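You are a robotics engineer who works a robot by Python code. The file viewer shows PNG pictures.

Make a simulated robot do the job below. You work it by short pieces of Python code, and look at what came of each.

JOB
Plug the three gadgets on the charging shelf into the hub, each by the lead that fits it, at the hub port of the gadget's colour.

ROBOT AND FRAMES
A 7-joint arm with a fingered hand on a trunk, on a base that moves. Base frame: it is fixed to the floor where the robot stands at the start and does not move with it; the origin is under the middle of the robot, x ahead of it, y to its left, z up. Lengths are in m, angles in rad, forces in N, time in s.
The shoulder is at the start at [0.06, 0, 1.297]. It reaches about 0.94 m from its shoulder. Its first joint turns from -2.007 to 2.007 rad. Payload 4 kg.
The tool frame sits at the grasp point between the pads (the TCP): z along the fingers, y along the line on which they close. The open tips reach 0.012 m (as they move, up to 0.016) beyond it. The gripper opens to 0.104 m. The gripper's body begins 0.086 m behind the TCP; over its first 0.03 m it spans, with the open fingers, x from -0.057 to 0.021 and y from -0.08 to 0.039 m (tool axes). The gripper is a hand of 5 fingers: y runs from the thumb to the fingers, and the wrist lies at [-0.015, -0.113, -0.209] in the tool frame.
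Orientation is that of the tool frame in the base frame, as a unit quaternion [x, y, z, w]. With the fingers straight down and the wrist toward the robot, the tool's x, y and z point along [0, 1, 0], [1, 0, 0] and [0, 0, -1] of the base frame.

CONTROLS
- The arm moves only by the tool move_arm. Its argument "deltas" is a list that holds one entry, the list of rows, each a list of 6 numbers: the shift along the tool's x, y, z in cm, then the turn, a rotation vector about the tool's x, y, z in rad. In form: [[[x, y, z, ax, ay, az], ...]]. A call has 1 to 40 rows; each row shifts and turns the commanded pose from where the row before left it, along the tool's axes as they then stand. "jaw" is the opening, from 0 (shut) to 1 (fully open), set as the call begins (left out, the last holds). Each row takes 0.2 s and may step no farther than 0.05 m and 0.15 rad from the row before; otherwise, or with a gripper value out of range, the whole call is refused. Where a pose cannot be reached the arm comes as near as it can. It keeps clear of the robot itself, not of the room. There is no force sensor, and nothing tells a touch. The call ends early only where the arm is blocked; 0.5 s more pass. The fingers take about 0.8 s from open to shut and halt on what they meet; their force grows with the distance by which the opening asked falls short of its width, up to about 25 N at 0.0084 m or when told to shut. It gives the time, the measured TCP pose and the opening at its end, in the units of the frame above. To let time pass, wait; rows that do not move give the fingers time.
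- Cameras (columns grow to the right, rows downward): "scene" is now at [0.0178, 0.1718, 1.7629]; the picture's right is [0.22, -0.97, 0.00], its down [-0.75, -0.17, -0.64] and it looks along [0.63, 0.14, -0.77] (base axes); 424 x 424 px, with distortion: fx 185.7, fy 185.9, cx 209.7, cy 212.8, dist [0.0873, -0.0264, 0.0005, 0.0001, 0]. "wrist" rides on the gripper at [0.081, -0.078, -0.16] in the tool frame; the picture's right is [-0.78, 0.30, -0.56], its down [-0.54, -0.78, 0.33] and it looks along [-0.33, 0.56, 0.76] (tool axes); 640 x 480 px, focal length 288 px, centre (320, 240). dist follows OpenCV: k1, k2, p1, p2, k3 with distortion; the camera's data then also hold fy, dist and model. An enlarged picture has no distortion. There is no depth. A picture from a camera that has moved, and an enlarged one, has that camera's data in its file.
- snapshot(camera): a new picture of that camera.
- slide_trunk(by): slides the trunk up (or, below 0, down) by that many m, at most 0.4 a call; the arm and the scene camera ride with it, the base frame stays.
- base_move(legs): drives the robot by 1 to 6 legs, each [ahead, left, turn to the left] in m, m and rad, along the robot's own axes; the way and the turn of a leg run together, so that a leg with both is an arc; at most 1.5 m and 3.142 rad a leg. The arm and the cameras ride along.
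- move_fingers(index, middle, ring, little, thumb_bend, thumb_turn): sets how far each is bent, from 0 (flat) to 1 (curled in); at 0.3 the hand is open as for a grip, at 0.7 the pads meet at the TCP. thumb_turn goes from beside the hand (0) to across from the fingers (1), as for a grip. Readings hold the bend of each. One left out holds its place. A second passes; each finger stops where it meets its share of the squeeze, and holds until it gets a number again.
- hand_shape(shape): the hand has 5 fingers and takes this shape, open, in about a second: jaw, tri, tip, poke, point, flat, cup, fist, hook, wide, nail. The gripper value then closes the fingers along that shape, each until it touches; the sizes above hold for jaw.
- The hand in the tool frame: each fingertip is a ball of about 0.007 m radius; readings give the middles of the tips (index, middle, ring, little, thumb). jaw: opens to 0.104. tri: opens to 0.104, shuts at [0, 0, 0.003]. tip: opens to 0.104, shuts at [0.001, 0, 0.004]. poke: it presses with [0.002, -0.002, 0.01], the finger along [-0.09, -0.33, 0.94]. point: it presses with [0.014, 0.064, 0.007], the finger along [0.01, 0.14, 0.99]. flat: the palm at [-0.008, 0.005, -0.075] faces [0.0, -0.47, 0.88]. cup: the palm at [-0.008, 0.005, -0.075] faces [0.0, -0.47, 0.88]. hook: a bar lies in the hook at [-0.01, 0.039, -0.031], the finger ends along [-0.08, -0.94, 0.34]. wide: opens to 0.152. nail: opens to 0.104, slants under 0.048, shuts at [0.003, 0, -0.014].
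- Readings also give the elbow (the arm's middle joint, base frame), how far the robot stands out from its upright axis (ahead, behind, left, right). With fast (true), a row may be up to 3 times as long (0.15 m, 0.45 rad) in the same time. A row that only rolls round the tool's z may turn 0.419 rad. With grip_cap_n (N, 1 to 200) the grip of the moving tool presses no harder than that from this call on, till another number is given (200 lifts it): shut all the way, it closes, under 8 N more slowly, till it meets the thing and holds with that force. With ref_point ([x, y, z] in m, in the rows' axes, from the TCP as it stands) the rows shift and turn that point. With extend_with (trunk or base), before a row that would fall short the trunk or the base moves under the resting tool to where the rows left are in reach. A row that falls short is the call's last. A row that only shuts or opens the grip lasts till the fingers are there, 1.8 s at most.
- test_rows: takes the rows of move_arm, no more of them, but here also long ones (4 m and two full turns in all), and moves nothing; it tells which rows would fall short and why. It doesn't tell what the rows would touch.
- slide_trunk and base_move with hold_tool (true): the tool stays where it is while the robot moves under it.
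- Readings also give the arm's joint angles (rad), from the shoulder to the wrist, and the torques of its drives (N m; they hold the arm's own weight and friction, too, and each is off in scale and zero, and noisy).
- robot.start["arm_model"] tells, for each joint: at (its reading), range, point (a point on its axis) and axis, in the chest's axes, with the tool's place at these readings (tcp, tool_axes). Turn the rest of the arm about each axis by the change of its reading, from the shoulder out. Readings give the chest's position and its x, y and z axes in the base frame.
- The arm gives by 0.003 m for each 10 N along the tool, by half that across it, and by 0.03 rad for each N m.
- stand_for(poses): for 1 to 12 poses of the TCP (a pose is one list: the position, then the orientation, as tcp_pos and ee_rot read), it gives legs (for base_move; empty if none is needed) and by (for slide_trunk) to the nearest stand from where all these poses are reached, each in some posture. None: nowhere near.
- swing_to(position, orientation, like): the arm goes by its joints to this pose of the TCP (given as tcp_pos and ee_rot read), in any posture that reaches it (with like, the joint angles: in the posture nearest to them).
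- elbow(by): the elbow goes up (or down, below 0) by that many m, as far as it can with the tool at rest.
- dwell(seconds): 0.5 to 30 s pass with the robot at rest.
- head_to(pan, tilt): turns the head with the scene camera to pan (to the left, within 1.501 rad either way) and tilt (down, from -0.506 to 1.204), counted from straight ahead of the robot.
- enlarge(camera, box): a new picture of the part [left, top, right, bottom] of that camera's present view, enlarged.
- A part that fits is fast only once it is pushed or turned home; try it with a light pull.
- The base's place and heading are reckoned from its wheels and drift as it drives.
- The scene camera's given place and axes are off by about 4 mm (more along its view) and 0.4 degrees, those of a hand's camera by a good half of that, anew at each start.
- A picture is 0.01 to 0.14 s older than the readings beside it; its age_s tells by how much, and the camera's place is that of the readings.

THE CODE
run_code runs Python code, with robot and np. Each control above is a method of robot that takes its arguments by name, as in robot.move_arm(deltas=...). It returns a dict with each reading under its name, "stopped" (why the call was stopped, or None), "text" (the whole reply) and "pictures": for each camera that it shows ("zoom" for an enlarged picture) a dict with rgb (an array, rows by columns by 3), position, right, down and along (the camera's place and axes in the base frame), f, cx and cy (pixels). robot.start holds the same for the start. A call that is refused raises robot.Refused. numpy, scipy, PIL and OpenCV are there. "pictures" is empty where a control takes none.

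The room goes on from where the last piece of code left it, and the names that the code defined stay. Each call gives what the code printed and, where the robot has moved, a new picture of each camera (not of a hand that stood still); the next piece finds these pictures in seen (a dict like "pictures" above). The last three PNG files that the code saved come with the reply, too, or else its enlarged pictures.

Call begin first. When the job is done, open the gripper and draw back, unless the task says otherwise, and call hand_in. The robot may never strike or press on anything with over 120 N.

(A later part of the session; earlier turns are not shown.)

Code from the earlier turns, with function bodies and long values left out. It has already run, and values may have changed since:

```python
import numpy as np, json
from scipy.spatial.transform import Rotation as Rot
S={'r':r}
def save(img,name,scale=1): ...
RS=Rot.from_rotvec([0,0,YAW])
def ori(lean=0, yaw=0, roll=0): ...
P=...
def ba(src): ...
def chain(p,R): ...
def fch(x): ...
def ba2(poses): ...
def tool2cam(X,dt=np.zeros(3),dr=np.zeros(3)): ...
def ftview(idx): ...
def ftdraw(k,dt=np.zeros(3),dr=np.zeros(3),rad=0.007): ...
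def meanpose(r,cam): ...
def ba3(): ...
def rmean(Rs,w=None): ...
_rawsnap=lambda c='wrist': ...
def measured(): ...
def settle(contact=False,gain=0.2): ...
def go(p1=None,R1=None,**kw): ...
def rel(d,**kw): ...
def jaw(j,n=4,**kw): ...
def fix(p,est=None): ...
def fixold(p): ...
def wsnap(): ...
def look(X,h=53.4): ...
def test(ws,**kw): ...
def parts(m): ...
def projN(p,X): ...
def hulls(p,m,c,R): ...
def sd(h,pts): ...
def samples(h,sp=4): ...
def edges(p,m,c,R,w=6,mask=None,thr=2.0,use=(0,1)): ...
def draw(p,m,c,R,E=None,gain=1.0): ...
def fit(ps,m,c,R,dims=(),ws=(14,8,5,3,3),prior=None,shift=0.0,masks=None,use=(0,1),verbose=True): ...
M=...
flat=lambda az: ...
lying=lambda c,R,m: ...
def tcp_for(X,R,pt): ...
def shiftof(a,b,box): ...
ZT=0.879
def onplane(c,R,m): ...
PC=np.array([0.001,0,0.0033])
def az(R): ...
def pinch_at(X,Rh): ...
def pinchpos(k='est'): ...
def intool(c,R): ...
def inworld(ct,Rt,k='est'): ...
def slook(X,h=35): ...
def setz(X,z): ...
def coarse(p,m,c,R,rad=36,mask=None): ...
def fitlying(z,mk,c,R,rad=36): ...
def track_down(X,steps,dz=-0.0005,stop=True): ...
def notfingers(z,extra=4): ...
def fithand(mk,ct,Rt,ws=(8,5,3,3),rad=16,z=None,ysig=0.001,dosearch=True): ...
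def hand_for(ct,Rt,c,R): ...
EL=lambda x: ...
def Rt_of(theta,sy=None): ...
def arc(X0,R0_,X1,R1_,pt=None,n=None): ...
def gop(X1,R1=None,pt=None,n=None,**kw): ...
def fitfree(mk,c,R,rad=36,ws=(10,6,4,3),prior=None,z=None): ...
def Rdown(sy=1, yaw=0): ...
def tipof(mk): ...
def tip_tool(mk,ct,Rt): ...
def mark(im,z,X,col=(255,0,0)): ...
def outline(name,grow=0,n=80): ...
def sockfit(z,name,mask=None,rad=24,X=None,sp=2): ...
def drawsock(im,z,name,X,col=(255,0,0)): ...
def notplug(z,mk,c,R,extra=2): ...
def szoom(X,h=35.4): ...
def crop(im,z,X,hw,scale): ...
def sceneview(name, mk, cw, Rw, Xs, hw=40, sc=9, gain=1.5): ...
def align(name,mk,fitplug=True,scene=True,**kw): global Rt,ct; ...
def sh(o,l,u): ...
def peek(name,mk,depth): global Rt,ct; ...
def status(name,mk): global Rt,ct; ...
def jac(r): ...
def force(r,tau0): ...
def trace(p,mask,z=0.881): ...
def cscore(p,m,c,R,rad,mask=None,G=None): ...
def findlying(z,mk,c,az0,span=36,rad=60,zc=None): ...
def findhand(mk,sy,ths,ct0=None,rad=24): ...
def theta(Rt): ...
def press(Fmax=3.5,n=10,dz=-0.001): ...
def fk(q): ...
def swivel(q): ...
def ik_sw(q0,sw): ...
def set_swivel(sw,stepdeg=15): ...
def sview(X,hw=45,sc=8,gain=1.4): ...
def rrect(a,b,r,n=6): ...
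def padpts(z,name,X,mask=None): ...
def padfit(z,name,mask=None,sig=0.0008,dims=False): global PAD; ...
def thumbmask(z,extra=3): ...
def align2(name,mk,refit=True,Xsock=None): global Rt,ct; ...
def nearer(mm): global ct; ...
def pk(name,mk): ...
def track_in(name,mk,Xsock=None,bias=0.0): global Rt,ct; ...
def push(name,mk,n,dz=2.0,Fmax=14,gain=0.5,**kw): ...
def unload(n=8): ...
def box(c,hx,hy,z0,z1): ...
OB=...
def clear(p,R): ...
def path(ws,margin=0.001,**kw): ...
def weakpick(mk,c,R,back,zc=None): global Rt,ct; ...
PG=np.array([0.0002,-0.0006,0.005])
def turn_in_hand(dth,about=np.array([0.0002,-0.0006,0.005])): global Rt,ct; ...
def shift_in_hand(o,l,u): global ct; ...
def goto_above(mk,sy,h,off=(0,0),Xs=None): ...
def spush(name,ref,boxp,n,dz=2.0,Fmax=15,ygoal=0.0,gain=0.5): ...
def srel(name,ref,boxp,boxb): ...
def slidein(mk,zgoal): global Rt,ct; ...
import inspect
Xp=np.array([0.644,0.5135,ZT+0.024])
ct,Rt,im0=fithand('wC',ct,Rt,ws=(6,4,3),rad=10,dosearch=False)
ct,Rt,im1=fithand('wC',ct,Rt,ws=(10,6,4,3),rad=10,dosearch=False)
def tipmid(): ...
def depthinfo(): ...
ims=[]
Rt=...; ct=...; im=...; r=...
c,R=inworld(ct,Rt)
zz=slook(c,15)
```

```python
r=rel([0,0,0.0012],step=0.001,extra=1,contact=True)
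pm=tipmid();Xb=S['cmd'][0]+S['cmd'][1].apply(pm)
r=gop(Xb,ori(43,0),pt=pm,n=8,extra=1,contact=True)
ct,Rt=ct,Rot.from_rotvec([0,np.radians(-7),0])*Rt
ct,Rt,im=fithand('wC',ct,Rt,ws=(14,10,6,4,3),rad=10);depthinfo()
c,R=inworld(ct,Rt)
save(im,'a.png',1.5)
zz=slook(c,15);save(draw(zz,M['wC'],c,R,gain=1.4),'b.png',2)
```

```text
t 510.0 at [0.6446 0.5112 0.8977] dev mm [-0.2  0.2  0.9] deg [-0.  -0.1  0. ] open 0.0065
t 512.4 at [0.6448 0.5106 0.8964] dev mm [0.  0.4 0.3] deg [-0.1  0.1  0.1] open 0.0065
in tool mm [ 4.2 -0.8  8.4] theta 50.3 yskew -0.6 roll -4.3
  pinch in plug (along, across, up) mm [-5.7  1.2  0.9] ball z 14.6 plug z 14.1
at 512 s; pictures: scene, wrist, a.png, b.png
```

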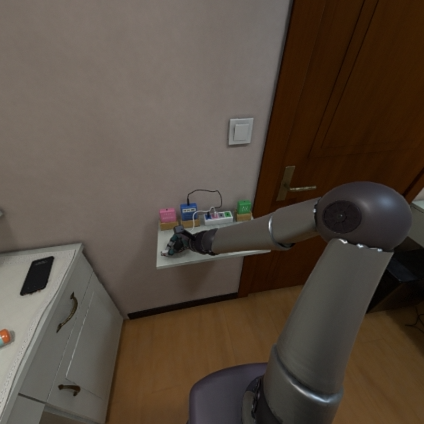

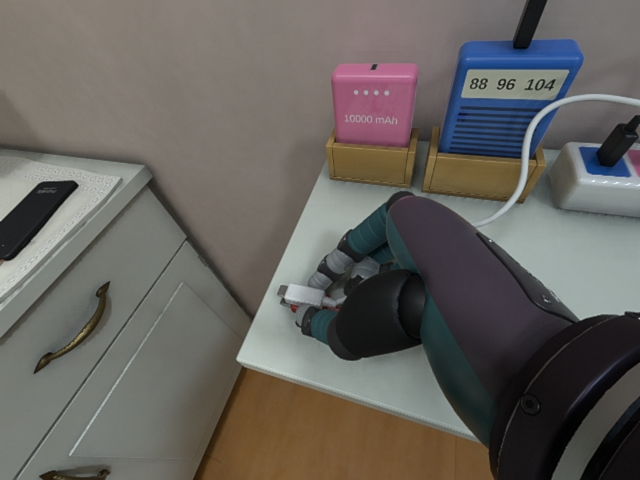

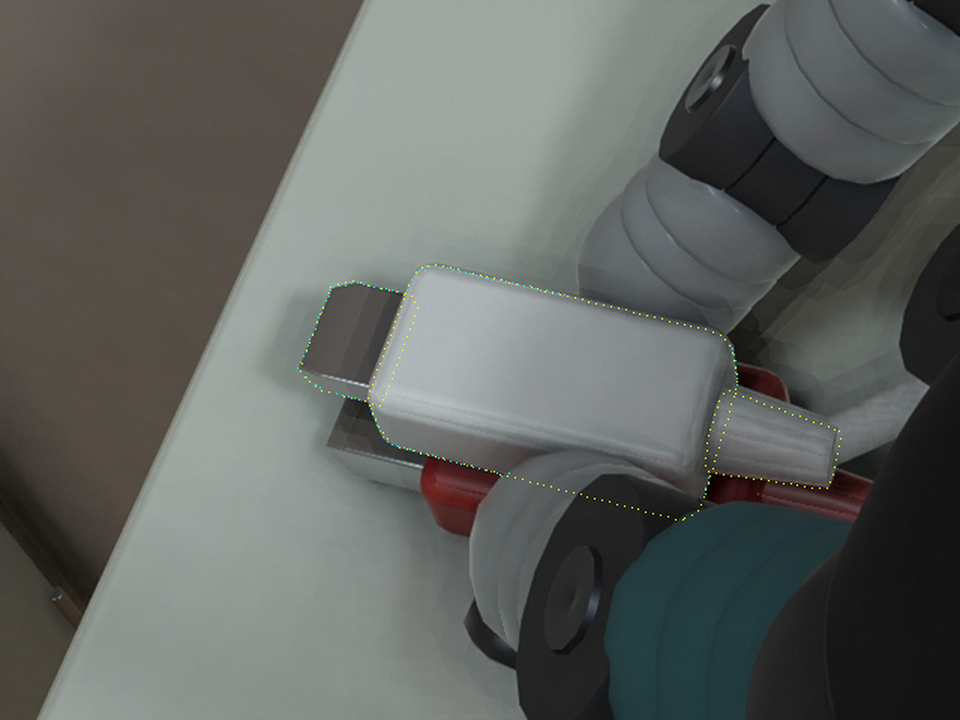

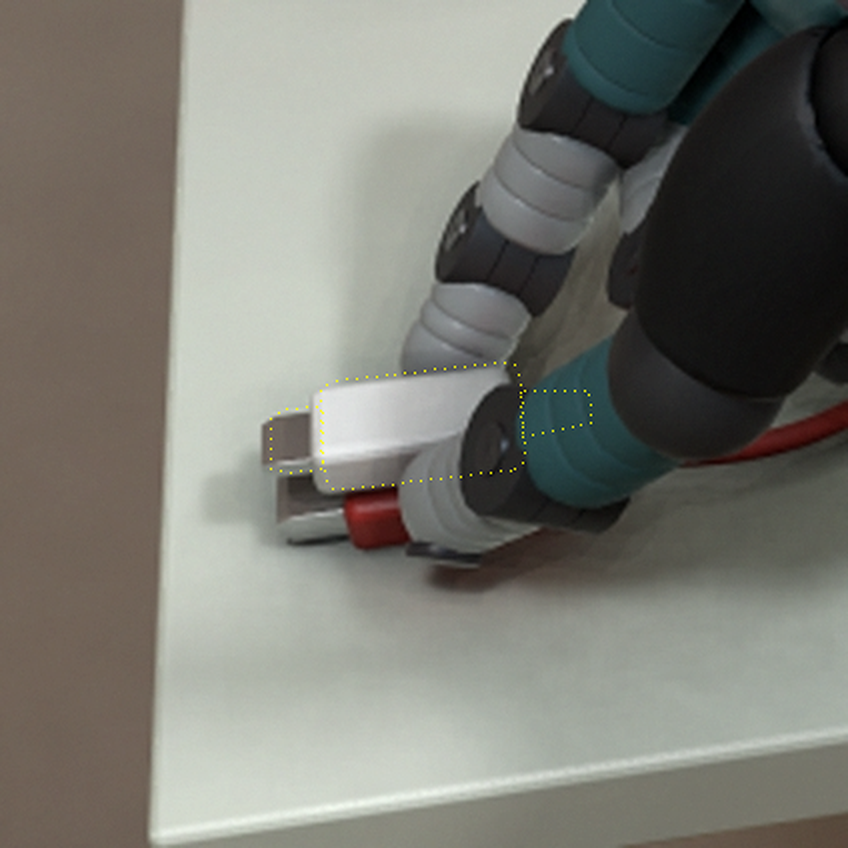

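```python
r=jaw(0.0,4,grip_cap_n=4)
r=rel([0,0,0.003],step=0.001,extra=1,contact=True)
r=jaw(0.0,5,grip_cap_n=20)
r=rel([0,0,0.02],step=0.005,extra=1,contact=True)
ct,Rt,im=fithand('wC',ct,Rt,ws=(10,6,4,3),rad=10);depthinfo();print(r['fingertips'][0],r['fingertips'][4])
c,R=inworld(ct,Rt)
save(im,'a.png',1.5)
zz=slook(c,15);save(draw(zz,M['wC'],c,R,gain=1.4),'b.png',2)
Rh=Rdown(1)*Rt.inv();print(Rh.as_matrix().round(2))
tt=tip_tool('wC',ct,Rt);pg=P['s_pink']+[0,0,0.02]-Rh.apply(tt);print(pg,clear(pg,Rh),clear(pg-[0,0,0.027],Rh))
```

```text
t 514.9 at [0.6448 0.5108 0.8988] dev mm [ 0.   0.6 -0.3] deg [-0.   0.   0.1] open 0.0068
t 517.5 at [0.6446 0.5103 0.9189] dev mm [-0.2  0.1 -0.2] deg [-0.1 -0.1  0.1] open 0.0045
in tool mm [ 2.9 -0.4  9.6] theta 56.5 yskew -7.5 roll -2.3
  pinch in plug (along, across, up) mm [-5.4  1.2  3.6] ball z 37.4 plug z 34.8
[0.001, 0.0098, 0.0043] [-0.0005, -0.0118, 0.0029]
[[ 0.1   0.99  0.09]
 [ 0.55  0.02 -0.83]
 [-0.83  0.13 -0.55]]
[0.7955 0.5199 1.0247] (np.float64(0.02250577209211766), 'wall', np.int64(11)) (np.float64(0.022323617229912766), 'pink', np.int64(19))
at 518 s; pictures: scene, wrist, a.png, b.png
```

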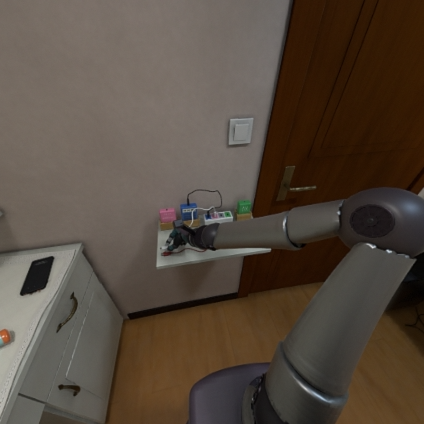

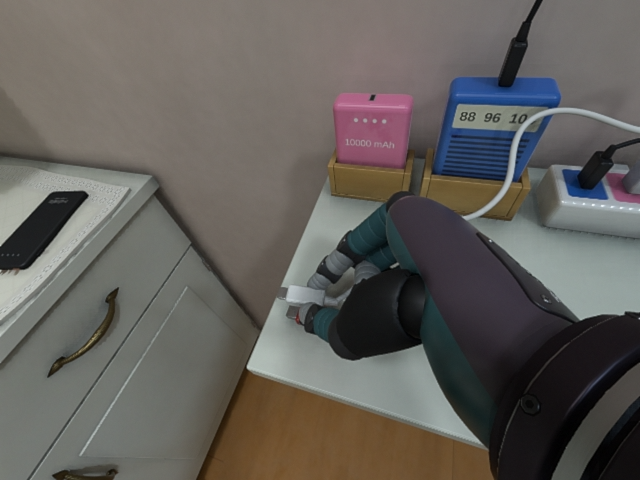

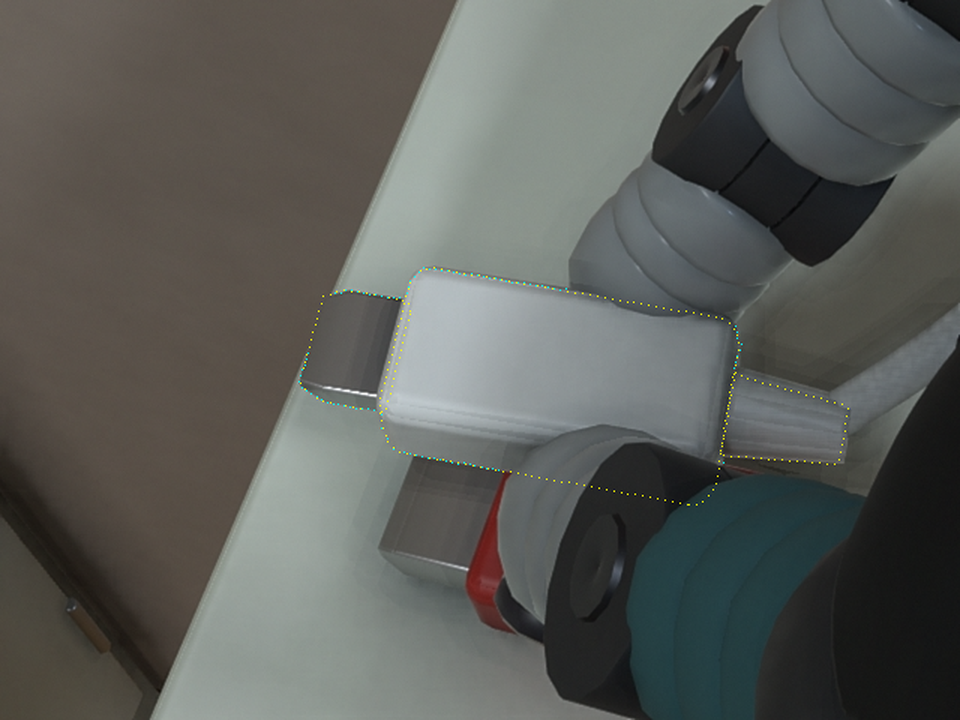

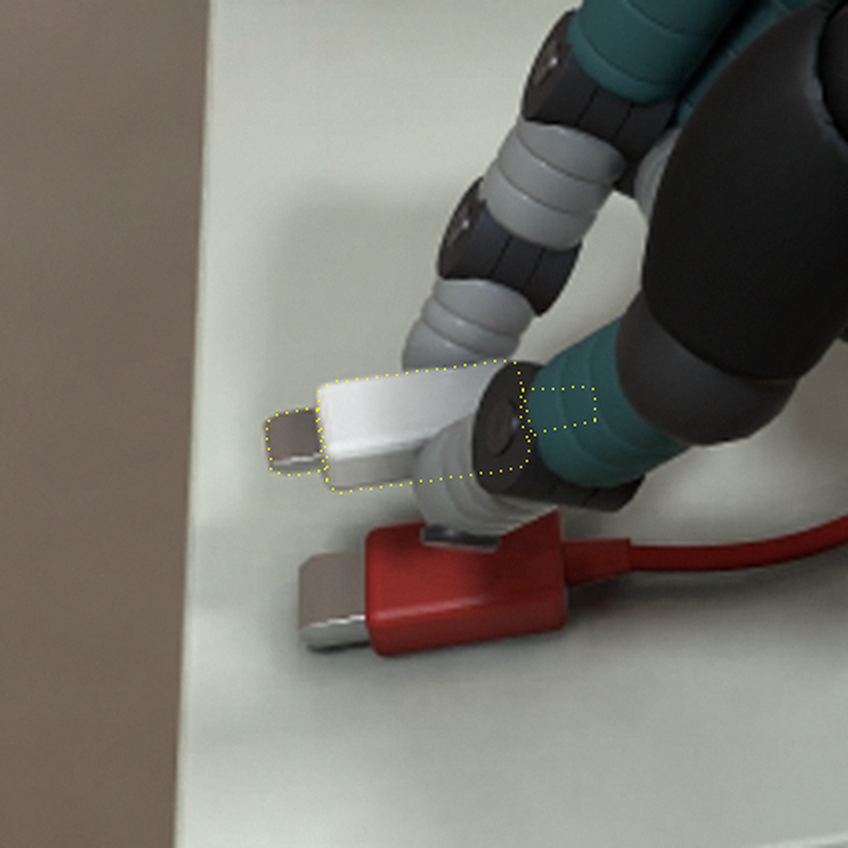

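```python
OB['wA']=(RS.inv().apply(P['h_pink']+[0,0,0.0175]),np.array([0.0085,0.0045,0.0175]))
r=gop(np.array([0.69,0.51,0.99]),ori(20,0),pt=PG,n=8)
Rh=Rdown(1)*Rt.inv()
X1=P['s_pink']+sh(-60,0,30)
cp,cR=S['cmd'];ws=arc(cp+cR.apply(tt),cR,X1,Rh,tt,8)
test(ws+[(P['s_pink']+[0,0,-0.007]-Rh.apply(tt),Rh)])
```

```text
t 519.7 at [0.6913 0.5081 0.9944] dev mm [ 0.6 -0.1 -0.2] deg [0.2 0.2 0.1] open 0.0045
every row is in reach
fingertips at the last pose, as now bent (base frame): [[0.806, 0.518, 0.996], [0.787, 0.565, 1.037], [0.783, 0.561, 1.054], [0.781, 0.558, 1.066], [0.784, 0.518, 0.996]]
at 520 s; pictures: scene, wrist
```

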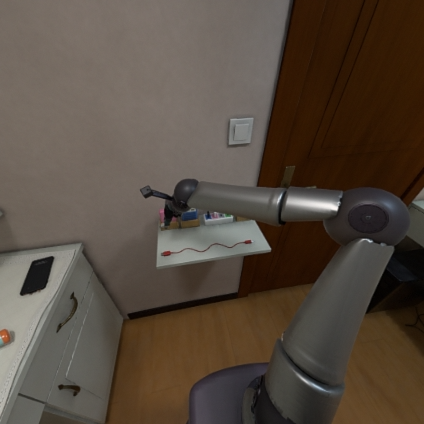

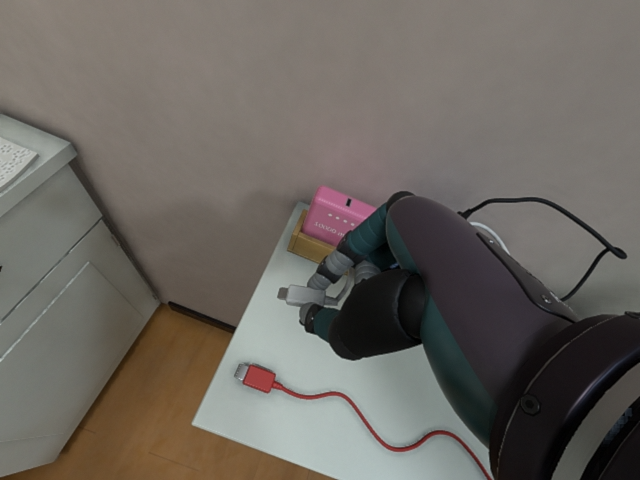

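```python
r=gop(X1,Rh,pt=tt,n=16,extra=1)
print(r['joint angles'],r['elbow'],swivel(r['joint angles']))
```

```text
t 524.1 at [0.736  0.5175 1.0343] dev mm [ 0.3  1.1 -0.4] deg [ 0.1 -0.2 -0.2] open 0.0045
[-0.421, 0.836, 0.75, 1.089, -1.693, 1.77, 0.756] [0.4399, 0.3745, 1.2108] -31.916187744511667
at 524 s; pictures: scene, wrist
```

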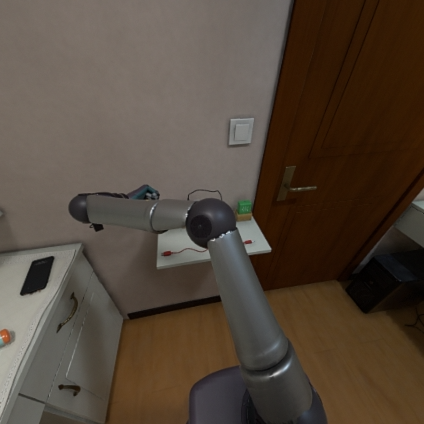

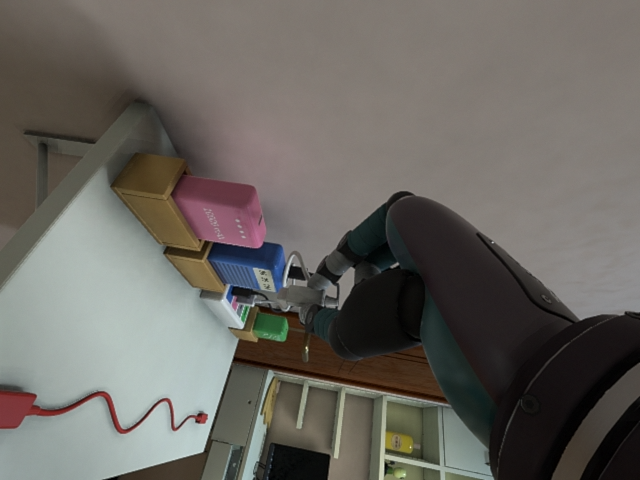

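```python
q=np.array(S['r']['joint angles'])
for sw in [-15,0,15,30,45]:
    q=ik_sw(q,sw);_,_,pt=fk(q);print(sw,q.round(2),(pt[3]+np.array(S['r']['chest position'])).round(3))
set_swivel(30,10)
```

```text
-15 [-0.6   0.75  0.37  1.09 -1.44  1.62  0.76] [0.399 0.405 1.229]
0 [-0.8   0.73  0.    1.09 -1.22  1.49  0.72] [0.364 0.437 1.235]
15 [-1.    0.75 -0.37  1.09 -0.98  1.37  0.66] [0.332 0.471 1.229]
30 [-1.16  0.82 -0.71  1.09 -0.73  1.26  0.57] [0.304 0.505 1.212]
45 [-1.27  0.93 -1.01  1.09 -0.47  1.19  0.45] [0.283 0.537 1.184]
swivel -32 -> -20 [-0.546, 0.771, 0.48, 1.089, -1.51, 1.66, 0.756] None
swivel -20 -> -9 [-0.681, 0.738, 0.222, 1.087, -1.349, 1.564, 0.742] None
swivel -9 -> 2 [-0.82, 0.73, -0.04, 1.089, -1.19, 1.471, 0.714] None
swivel 2 -> 12 [-0.96, 0.747, -0.302, 1.087, -1.026, 1.388, 0.67] None
swivel 12 -> 22 [-1.079, 0.782, -0.536, 1.089, -0.866, 1.314, 0.616] None
swivel 22 -> 29 [-1.15, 0.819, -0.691, 1.089, -0.749, 1.267, 0.572] None
[-0.0001 -0.0005 -0.0014]
at 531 s; pictures: scene, wrist
```

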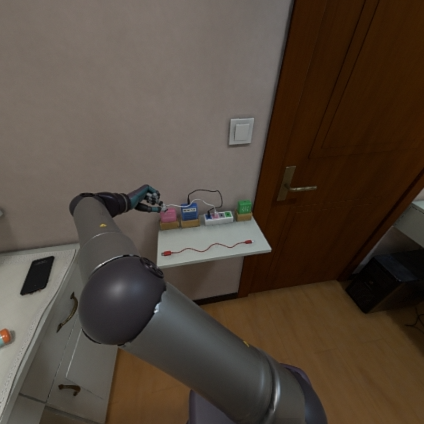

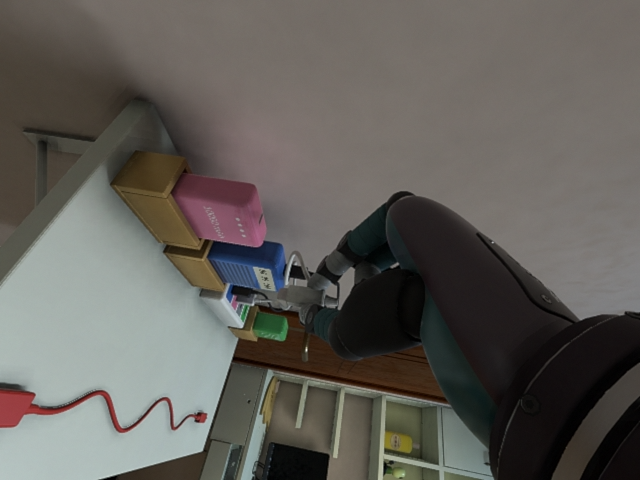

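```python
r=gop(P['s_pink']+[0,0,0.02],Rh,pt=tt,n=6)
r=gop(P['s_pink']+[0,0,0.009],Rh,pt=tt,n=3,extra=2)
print(S.get('sshift'))
d=align('s_pink','wC')
```

```text
t 532.5 at [0.7955 0.5195 1.0241] dev mm [-0.  -0.4 -0.7] deg [-0.1  0.1  0.2] open 0.0045
t 533.6 at [0.7954 0.5193 1.013 ] dev mm [-0.1 -0.6 -0.7] deg [-0.1  0.1  0.2] open 0.0045
[ 0.0008 -0.0002  0.001 ]
in tool mm [ 3.5 -0.8  8.6] theta 52.1 yskew -7.5 roll -5.6
tip-socket mm (out,left,up) [ 0.26 -0.16  9.48] tilt deg [-0.3 -4.4] yaw 2.8 sock-map [-0.8 -0.5 -0.7] score 0.20
at 534 s; pictures: scene, wrist, a.png, b.png
```

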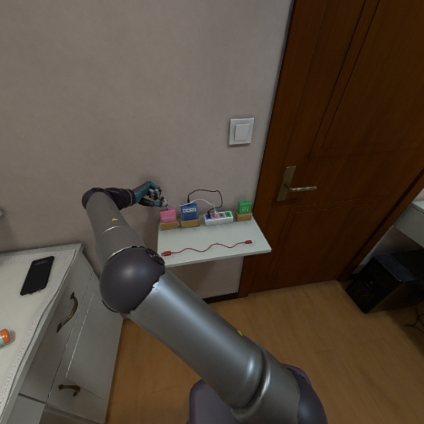

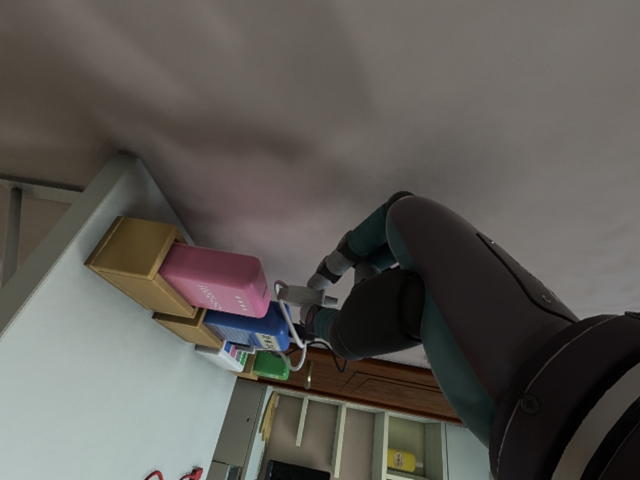

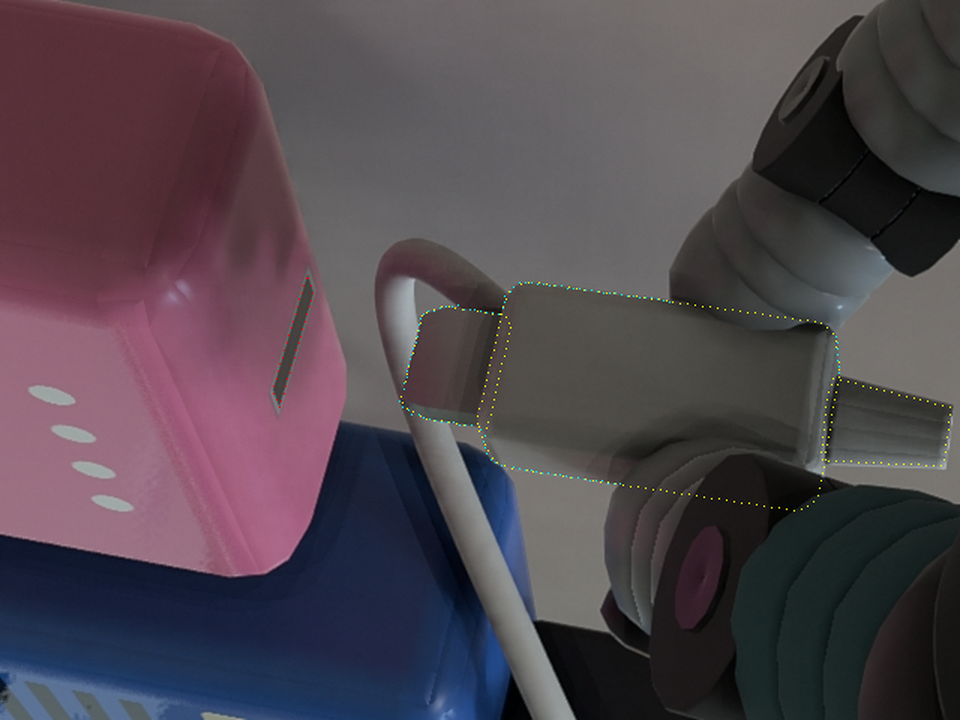

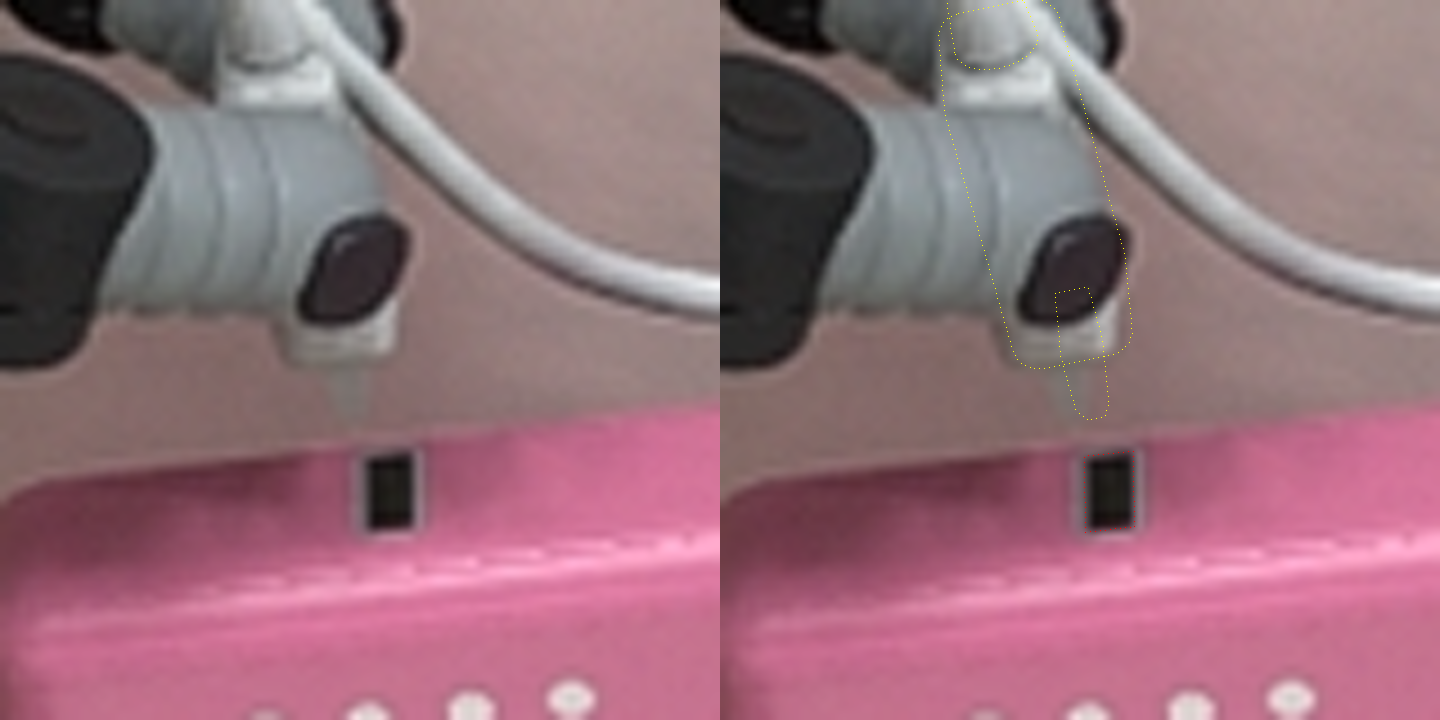

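```python
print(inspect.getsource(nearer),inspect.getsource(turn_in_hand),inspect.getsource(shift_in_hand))
Rt=Rh.inv()*Rdown(1);ct=np.array([0.0029,-0.0004,0.0096])
def fitfix(mk,z,sr=0.01,sp=0.0005):
    global ct,Rt
    c0,R0_=inworld(ct,Rt);ray=(c0-z['position']);ray/=np.linalg.norm(ray)
    pr=lambda c,R,m:np.r_[(c-c0)@ray/sp*3,(R*R0_.inv()).as_rotvec()/sr*3]
    m,c,R,ims=fit([z],M[mk],c0,R0_,prior=pr,ws=(6,4,3),masks=[notfingers(z)],verbose=False);ct,Rt=intool(c,R);print((ct*1000).round(1),theta(Rt))
nearer(2.0);fitfix('wC',S['z'])
d=align('s_pink','wC',fitplug=False)
```

```text
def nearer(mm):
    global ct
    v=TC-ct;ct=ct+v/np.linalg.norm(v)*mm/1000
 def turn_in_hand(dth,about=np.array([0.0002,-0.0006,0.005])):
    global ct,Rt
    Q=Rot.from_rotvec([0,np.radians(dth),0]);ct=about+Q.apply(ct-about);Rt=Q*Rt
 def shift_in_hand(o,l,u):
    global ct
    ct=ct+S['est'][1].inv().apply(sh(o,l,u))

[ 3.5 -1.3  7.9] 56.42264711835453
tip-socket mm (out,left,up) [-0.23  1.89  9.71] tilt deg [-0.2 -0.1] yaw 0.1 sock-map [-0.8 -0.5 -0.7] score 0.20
at 534 s; pictures: a.png, b.png
```

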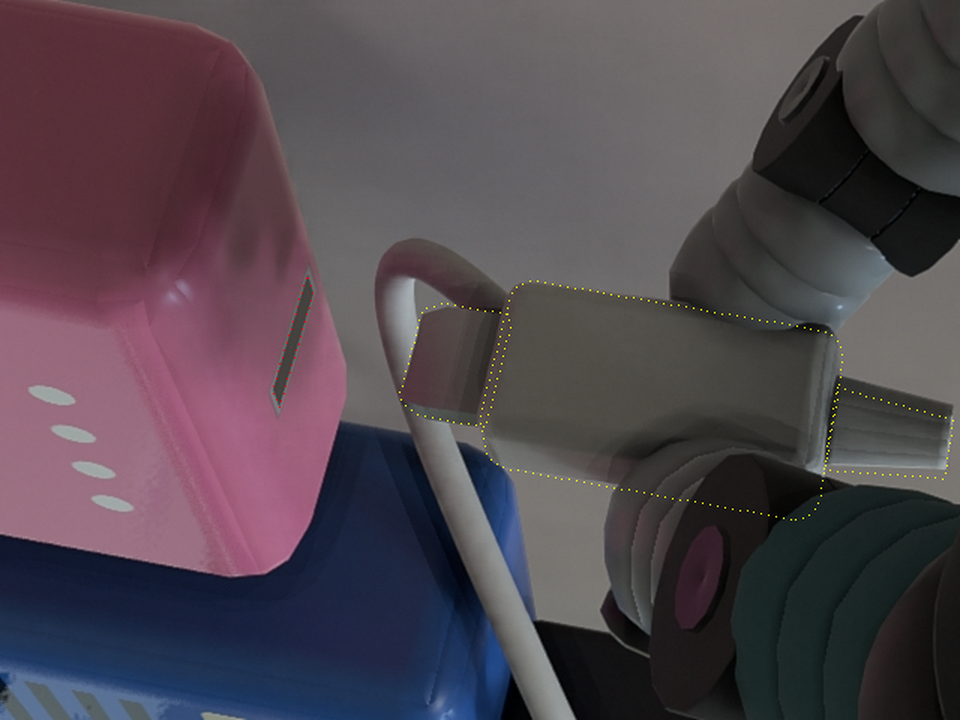

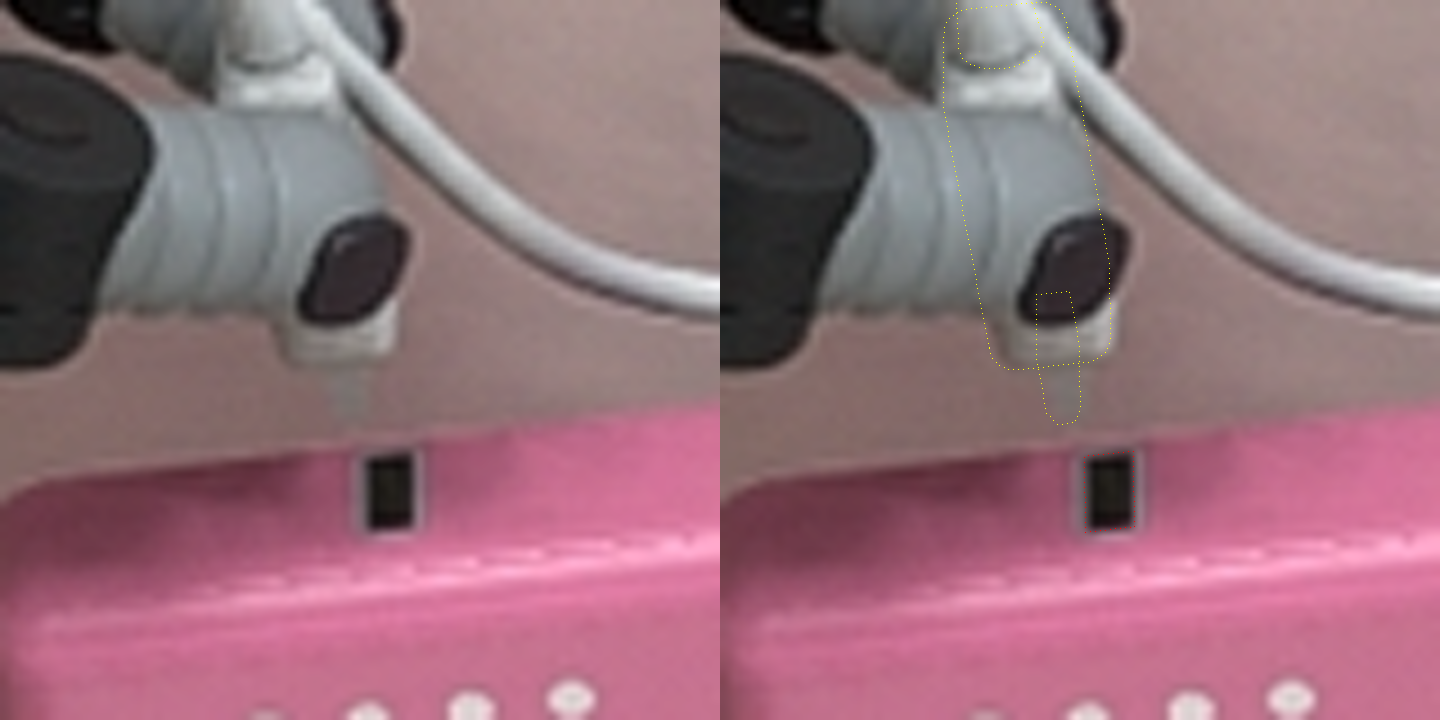

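```python
turn_in_hand(-2);nearer(0.4);fitfix('wC',S['z'],sr=0.02)
d=align('s_pink','wC',fitplug=False)
goto_above('wC',1,2.5)
d=align('s_pink','wC',fitplug=False)
```

```text
[ 3.7 -1.3  7.7] 54.19623377732987
tip-socket mm (out,left,up) [-0.25  1.41  9.66] tilt deg [-0.5 -2.3] yaw -0.1 sock-map [-0.8 -0.5 -0.7] score 0.20
t 534.7 at [0.7957 0.5169 1.0062] dev mm [ 0.  -0.3 -0.4] deg [-0.   0.2  0.1] open 0.0045
tip-socket mm (out,left,up) [-0.48 -0.27  2.04] tilt deg [-0.1  0. ] yaw 0.0 sock-map [-0.4 -0.2 -0.2] score 0.20
at 535 s; pictures: scene, wrist, a.png, b.png
```

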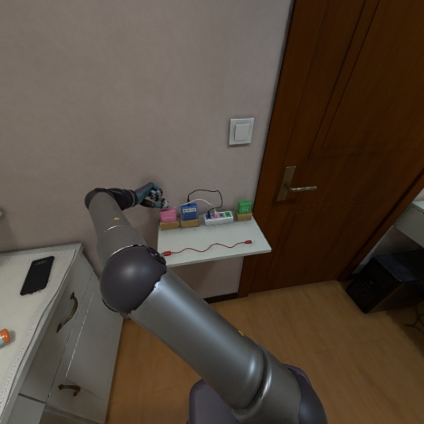

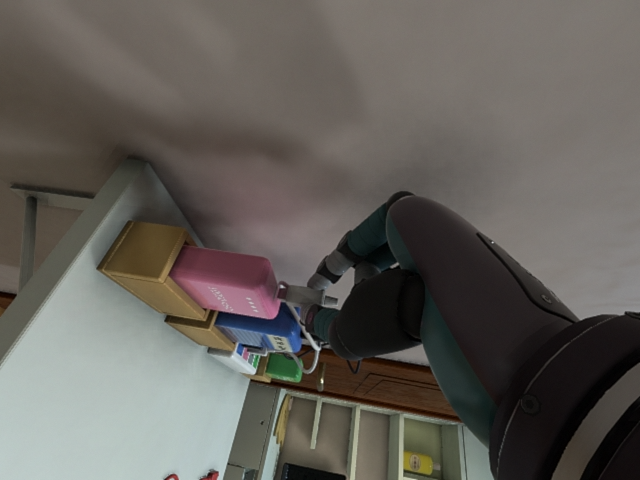

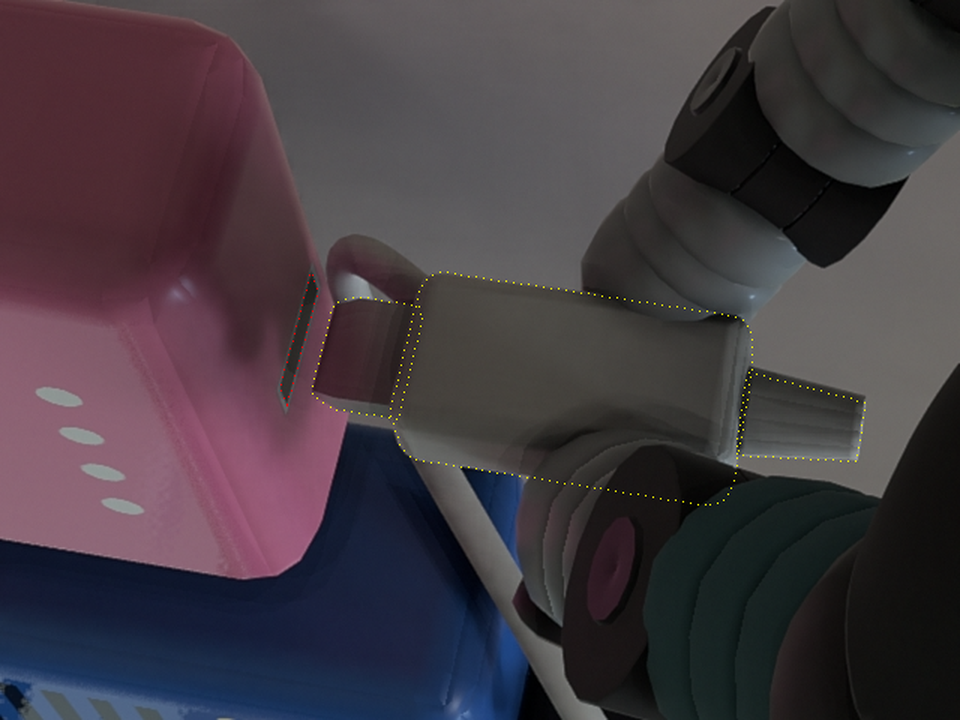

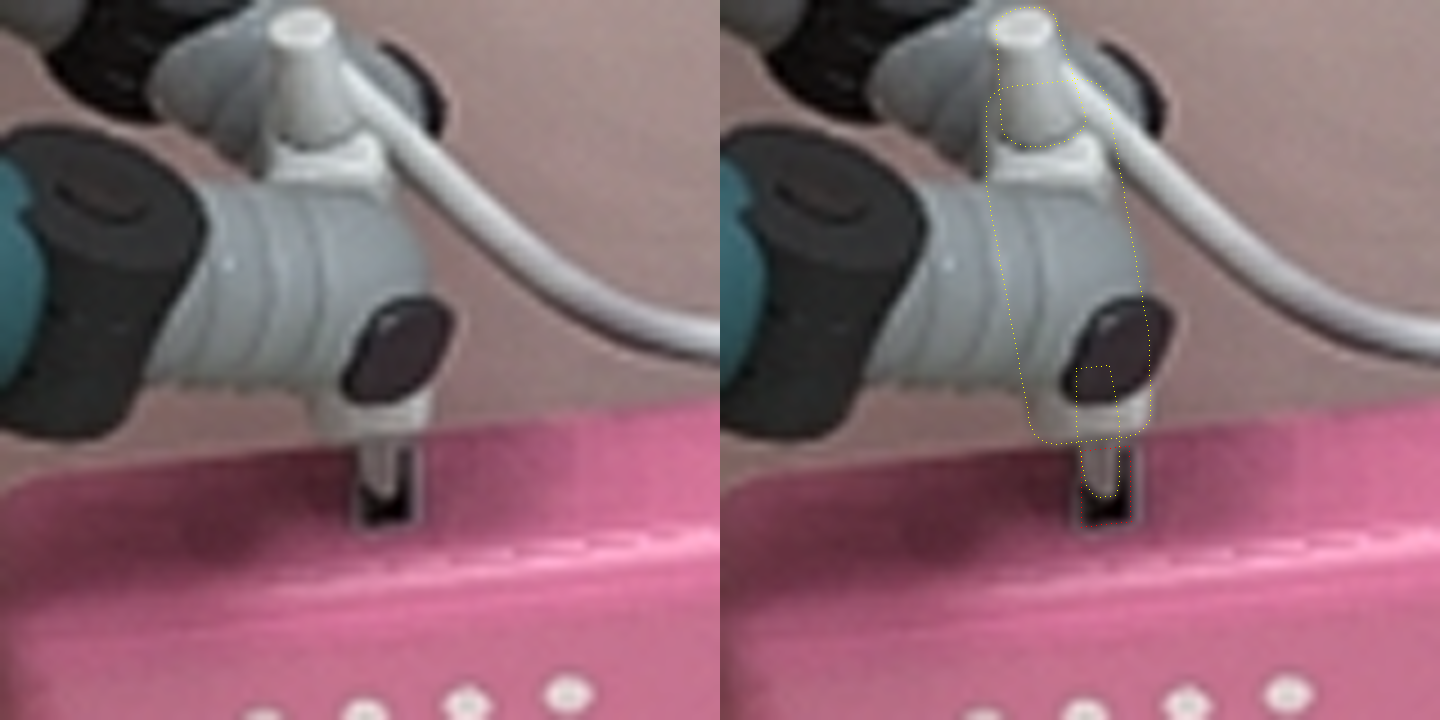

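```python
r=rel(sh(0.5,0.05,-0.5),step=0.001,extra=2,contact=True)
d=align('s_pink','wC',fitplug=False,scene=False)
tau0=np.array(S['r']['joint torques'])
for k in range(2):
    r=rel(sh(0,0,-1.8),step=0.001,extra=1,contact=True);print(force(r,tau0).round(1))
pk('s_pink','wC')
```

```text
t 535.4 at [0.7965 0.5177 1.0061] dev mm [0.4 0.4 0.1] deg [-0.   0.2  0. ] open 0.0045
tip-socket mm (out,left,up) [0.33 0.25 1.94] tilt deg [-0.2  0. ] yaw -0.0 sock-map [-0.3 -0.2 -0.4] score 0.18
t 536.2 at [0.7966 0.5174 1.0045] dev mm [0.4 0.2 0.3] deg [-0.   0.2  0. ] open 0.0045
[ 0.1 -0.6  0.8]
t 536.9 at [0.7972 0.5175 1.0032] dev mm [1.  0.2 0.7] deg [-0.1  0.1  0.1] open 0.0045
[ 0.3 -0.6  1.8]
face-socket (nominal) [ 1.  -0.   5.7] force [ 0.3 -0.6  1.8]
at 537 s; pictures: scene, wrist, a.png
```

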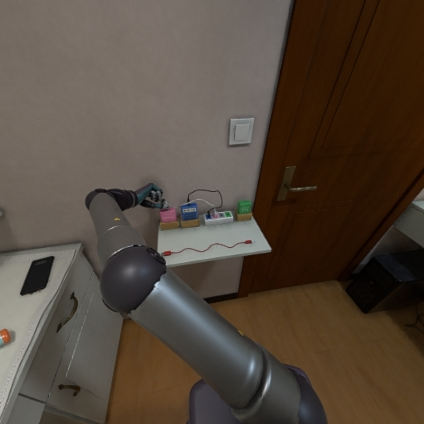

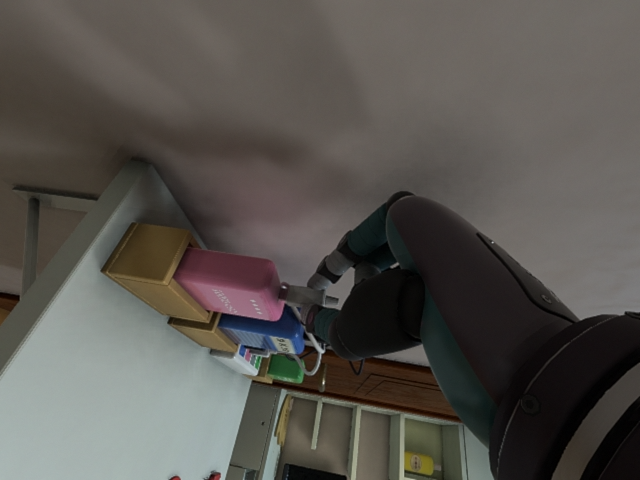

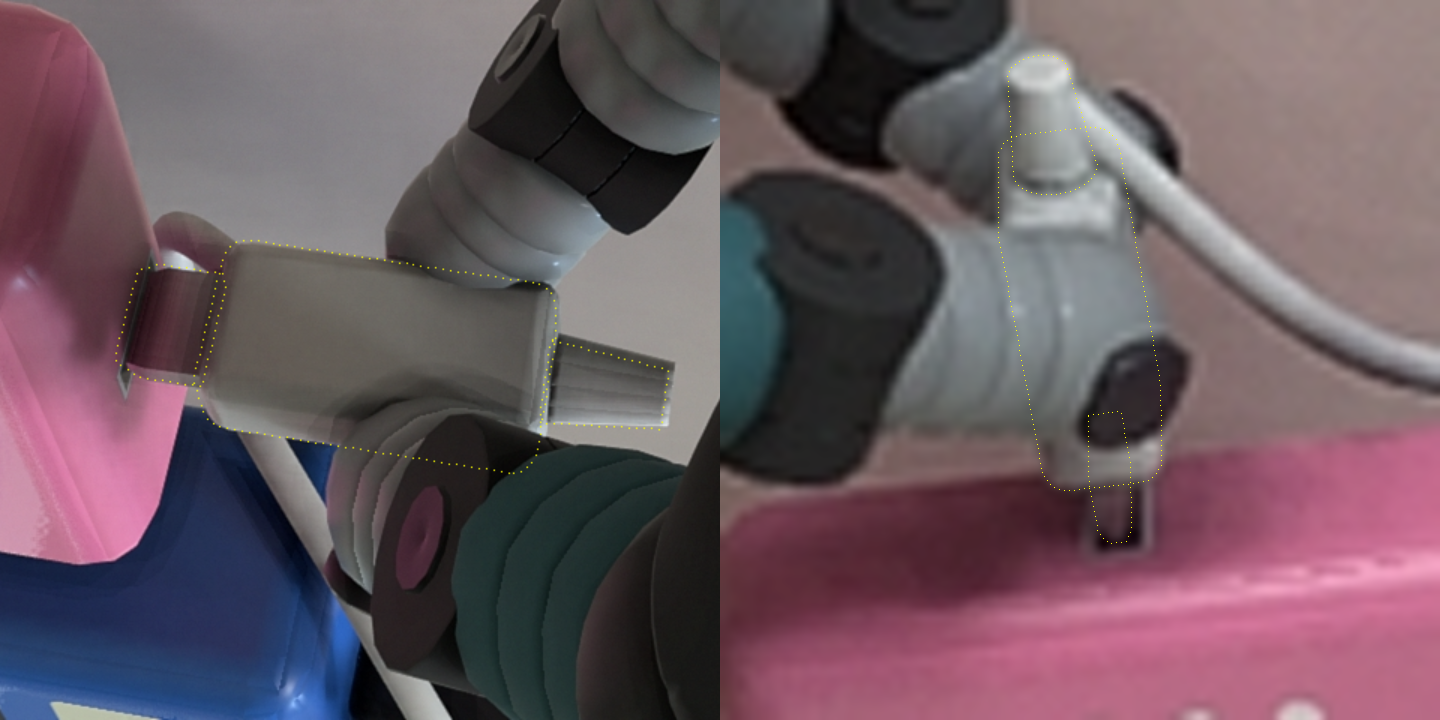

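```python
r=rel(sh(-0.7,0,0),step=0.001,extra=1,contact=True);print(force(r,tau0).round(1))
r=rel(sh(0,0,-2),step=0.001,extra=1,contact=True);print(force(r,tau0).round(1))
pk('s_pink','wC')
```

```text
t 537.4 at [0.7951 0.5177 1.0029] dev mm [-0.3  0.5  0.4] deg [-0.   0.1  0. ] open 0.0045
[ 1.4 -0.4  2.1]
t 538.2 at [0.7959 0.5171 1.0027] dev mm [ 0.4 -0.1  2.3] deg [-0.1  0.1  0.1] open 0.0045
[ 1.  -0.   4.1]
face-socket (nominal) [-0.3 -0.3  5.2] force [ 1.  -0.   4.1]
at 538 s; pictures: scene, wrist, a.png
```

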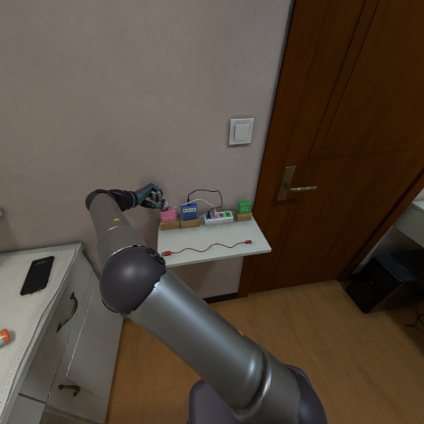

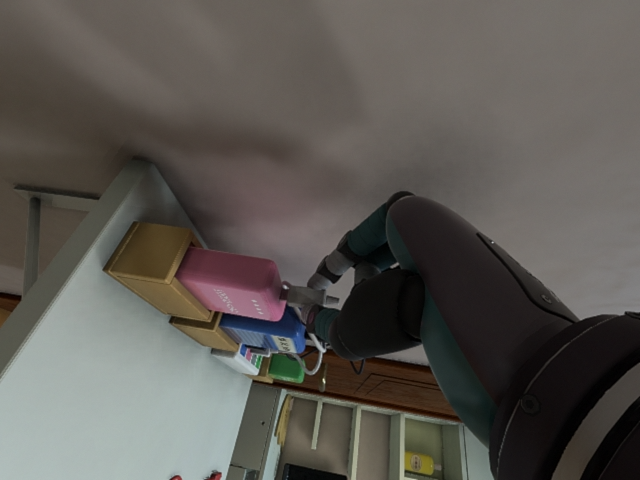

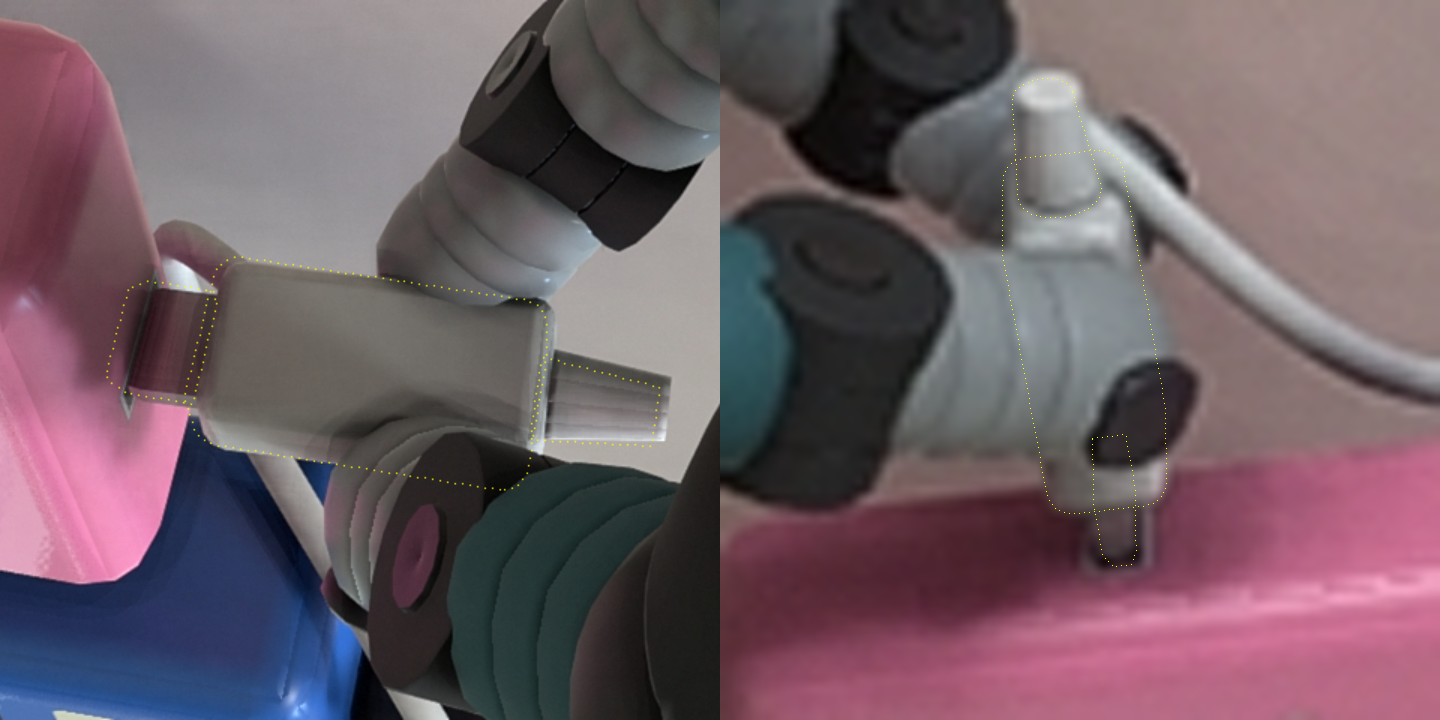

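```python
for k in range(2):
    r=rel(sh(0,0,-2),step=0.001,extra=1,contact=True);print(force(r,tau0).round(1))
pk('s_pink','wC')
```

```text
t 539.1 at [0.7958 0.5171 1.0021] dev mm [ 0.4 -0.1  3.7] deg [-0.1 -0.   0.1] open 0.004
[ 0.9 -0.1  6. ]
t 540.0 at [0.7965 0.5173 1.0005] dev mm [1.1 0.  4.1] deg [-0.1  0.   0.1] open 0.004
[ 1.1 -0.3  6.8]
face-socket (nominal) [ 0.4 -0.2  3. ] force [ 1.1 -0.3  6.8]
at 540 s; pictures: scene, wrist, a.png
```

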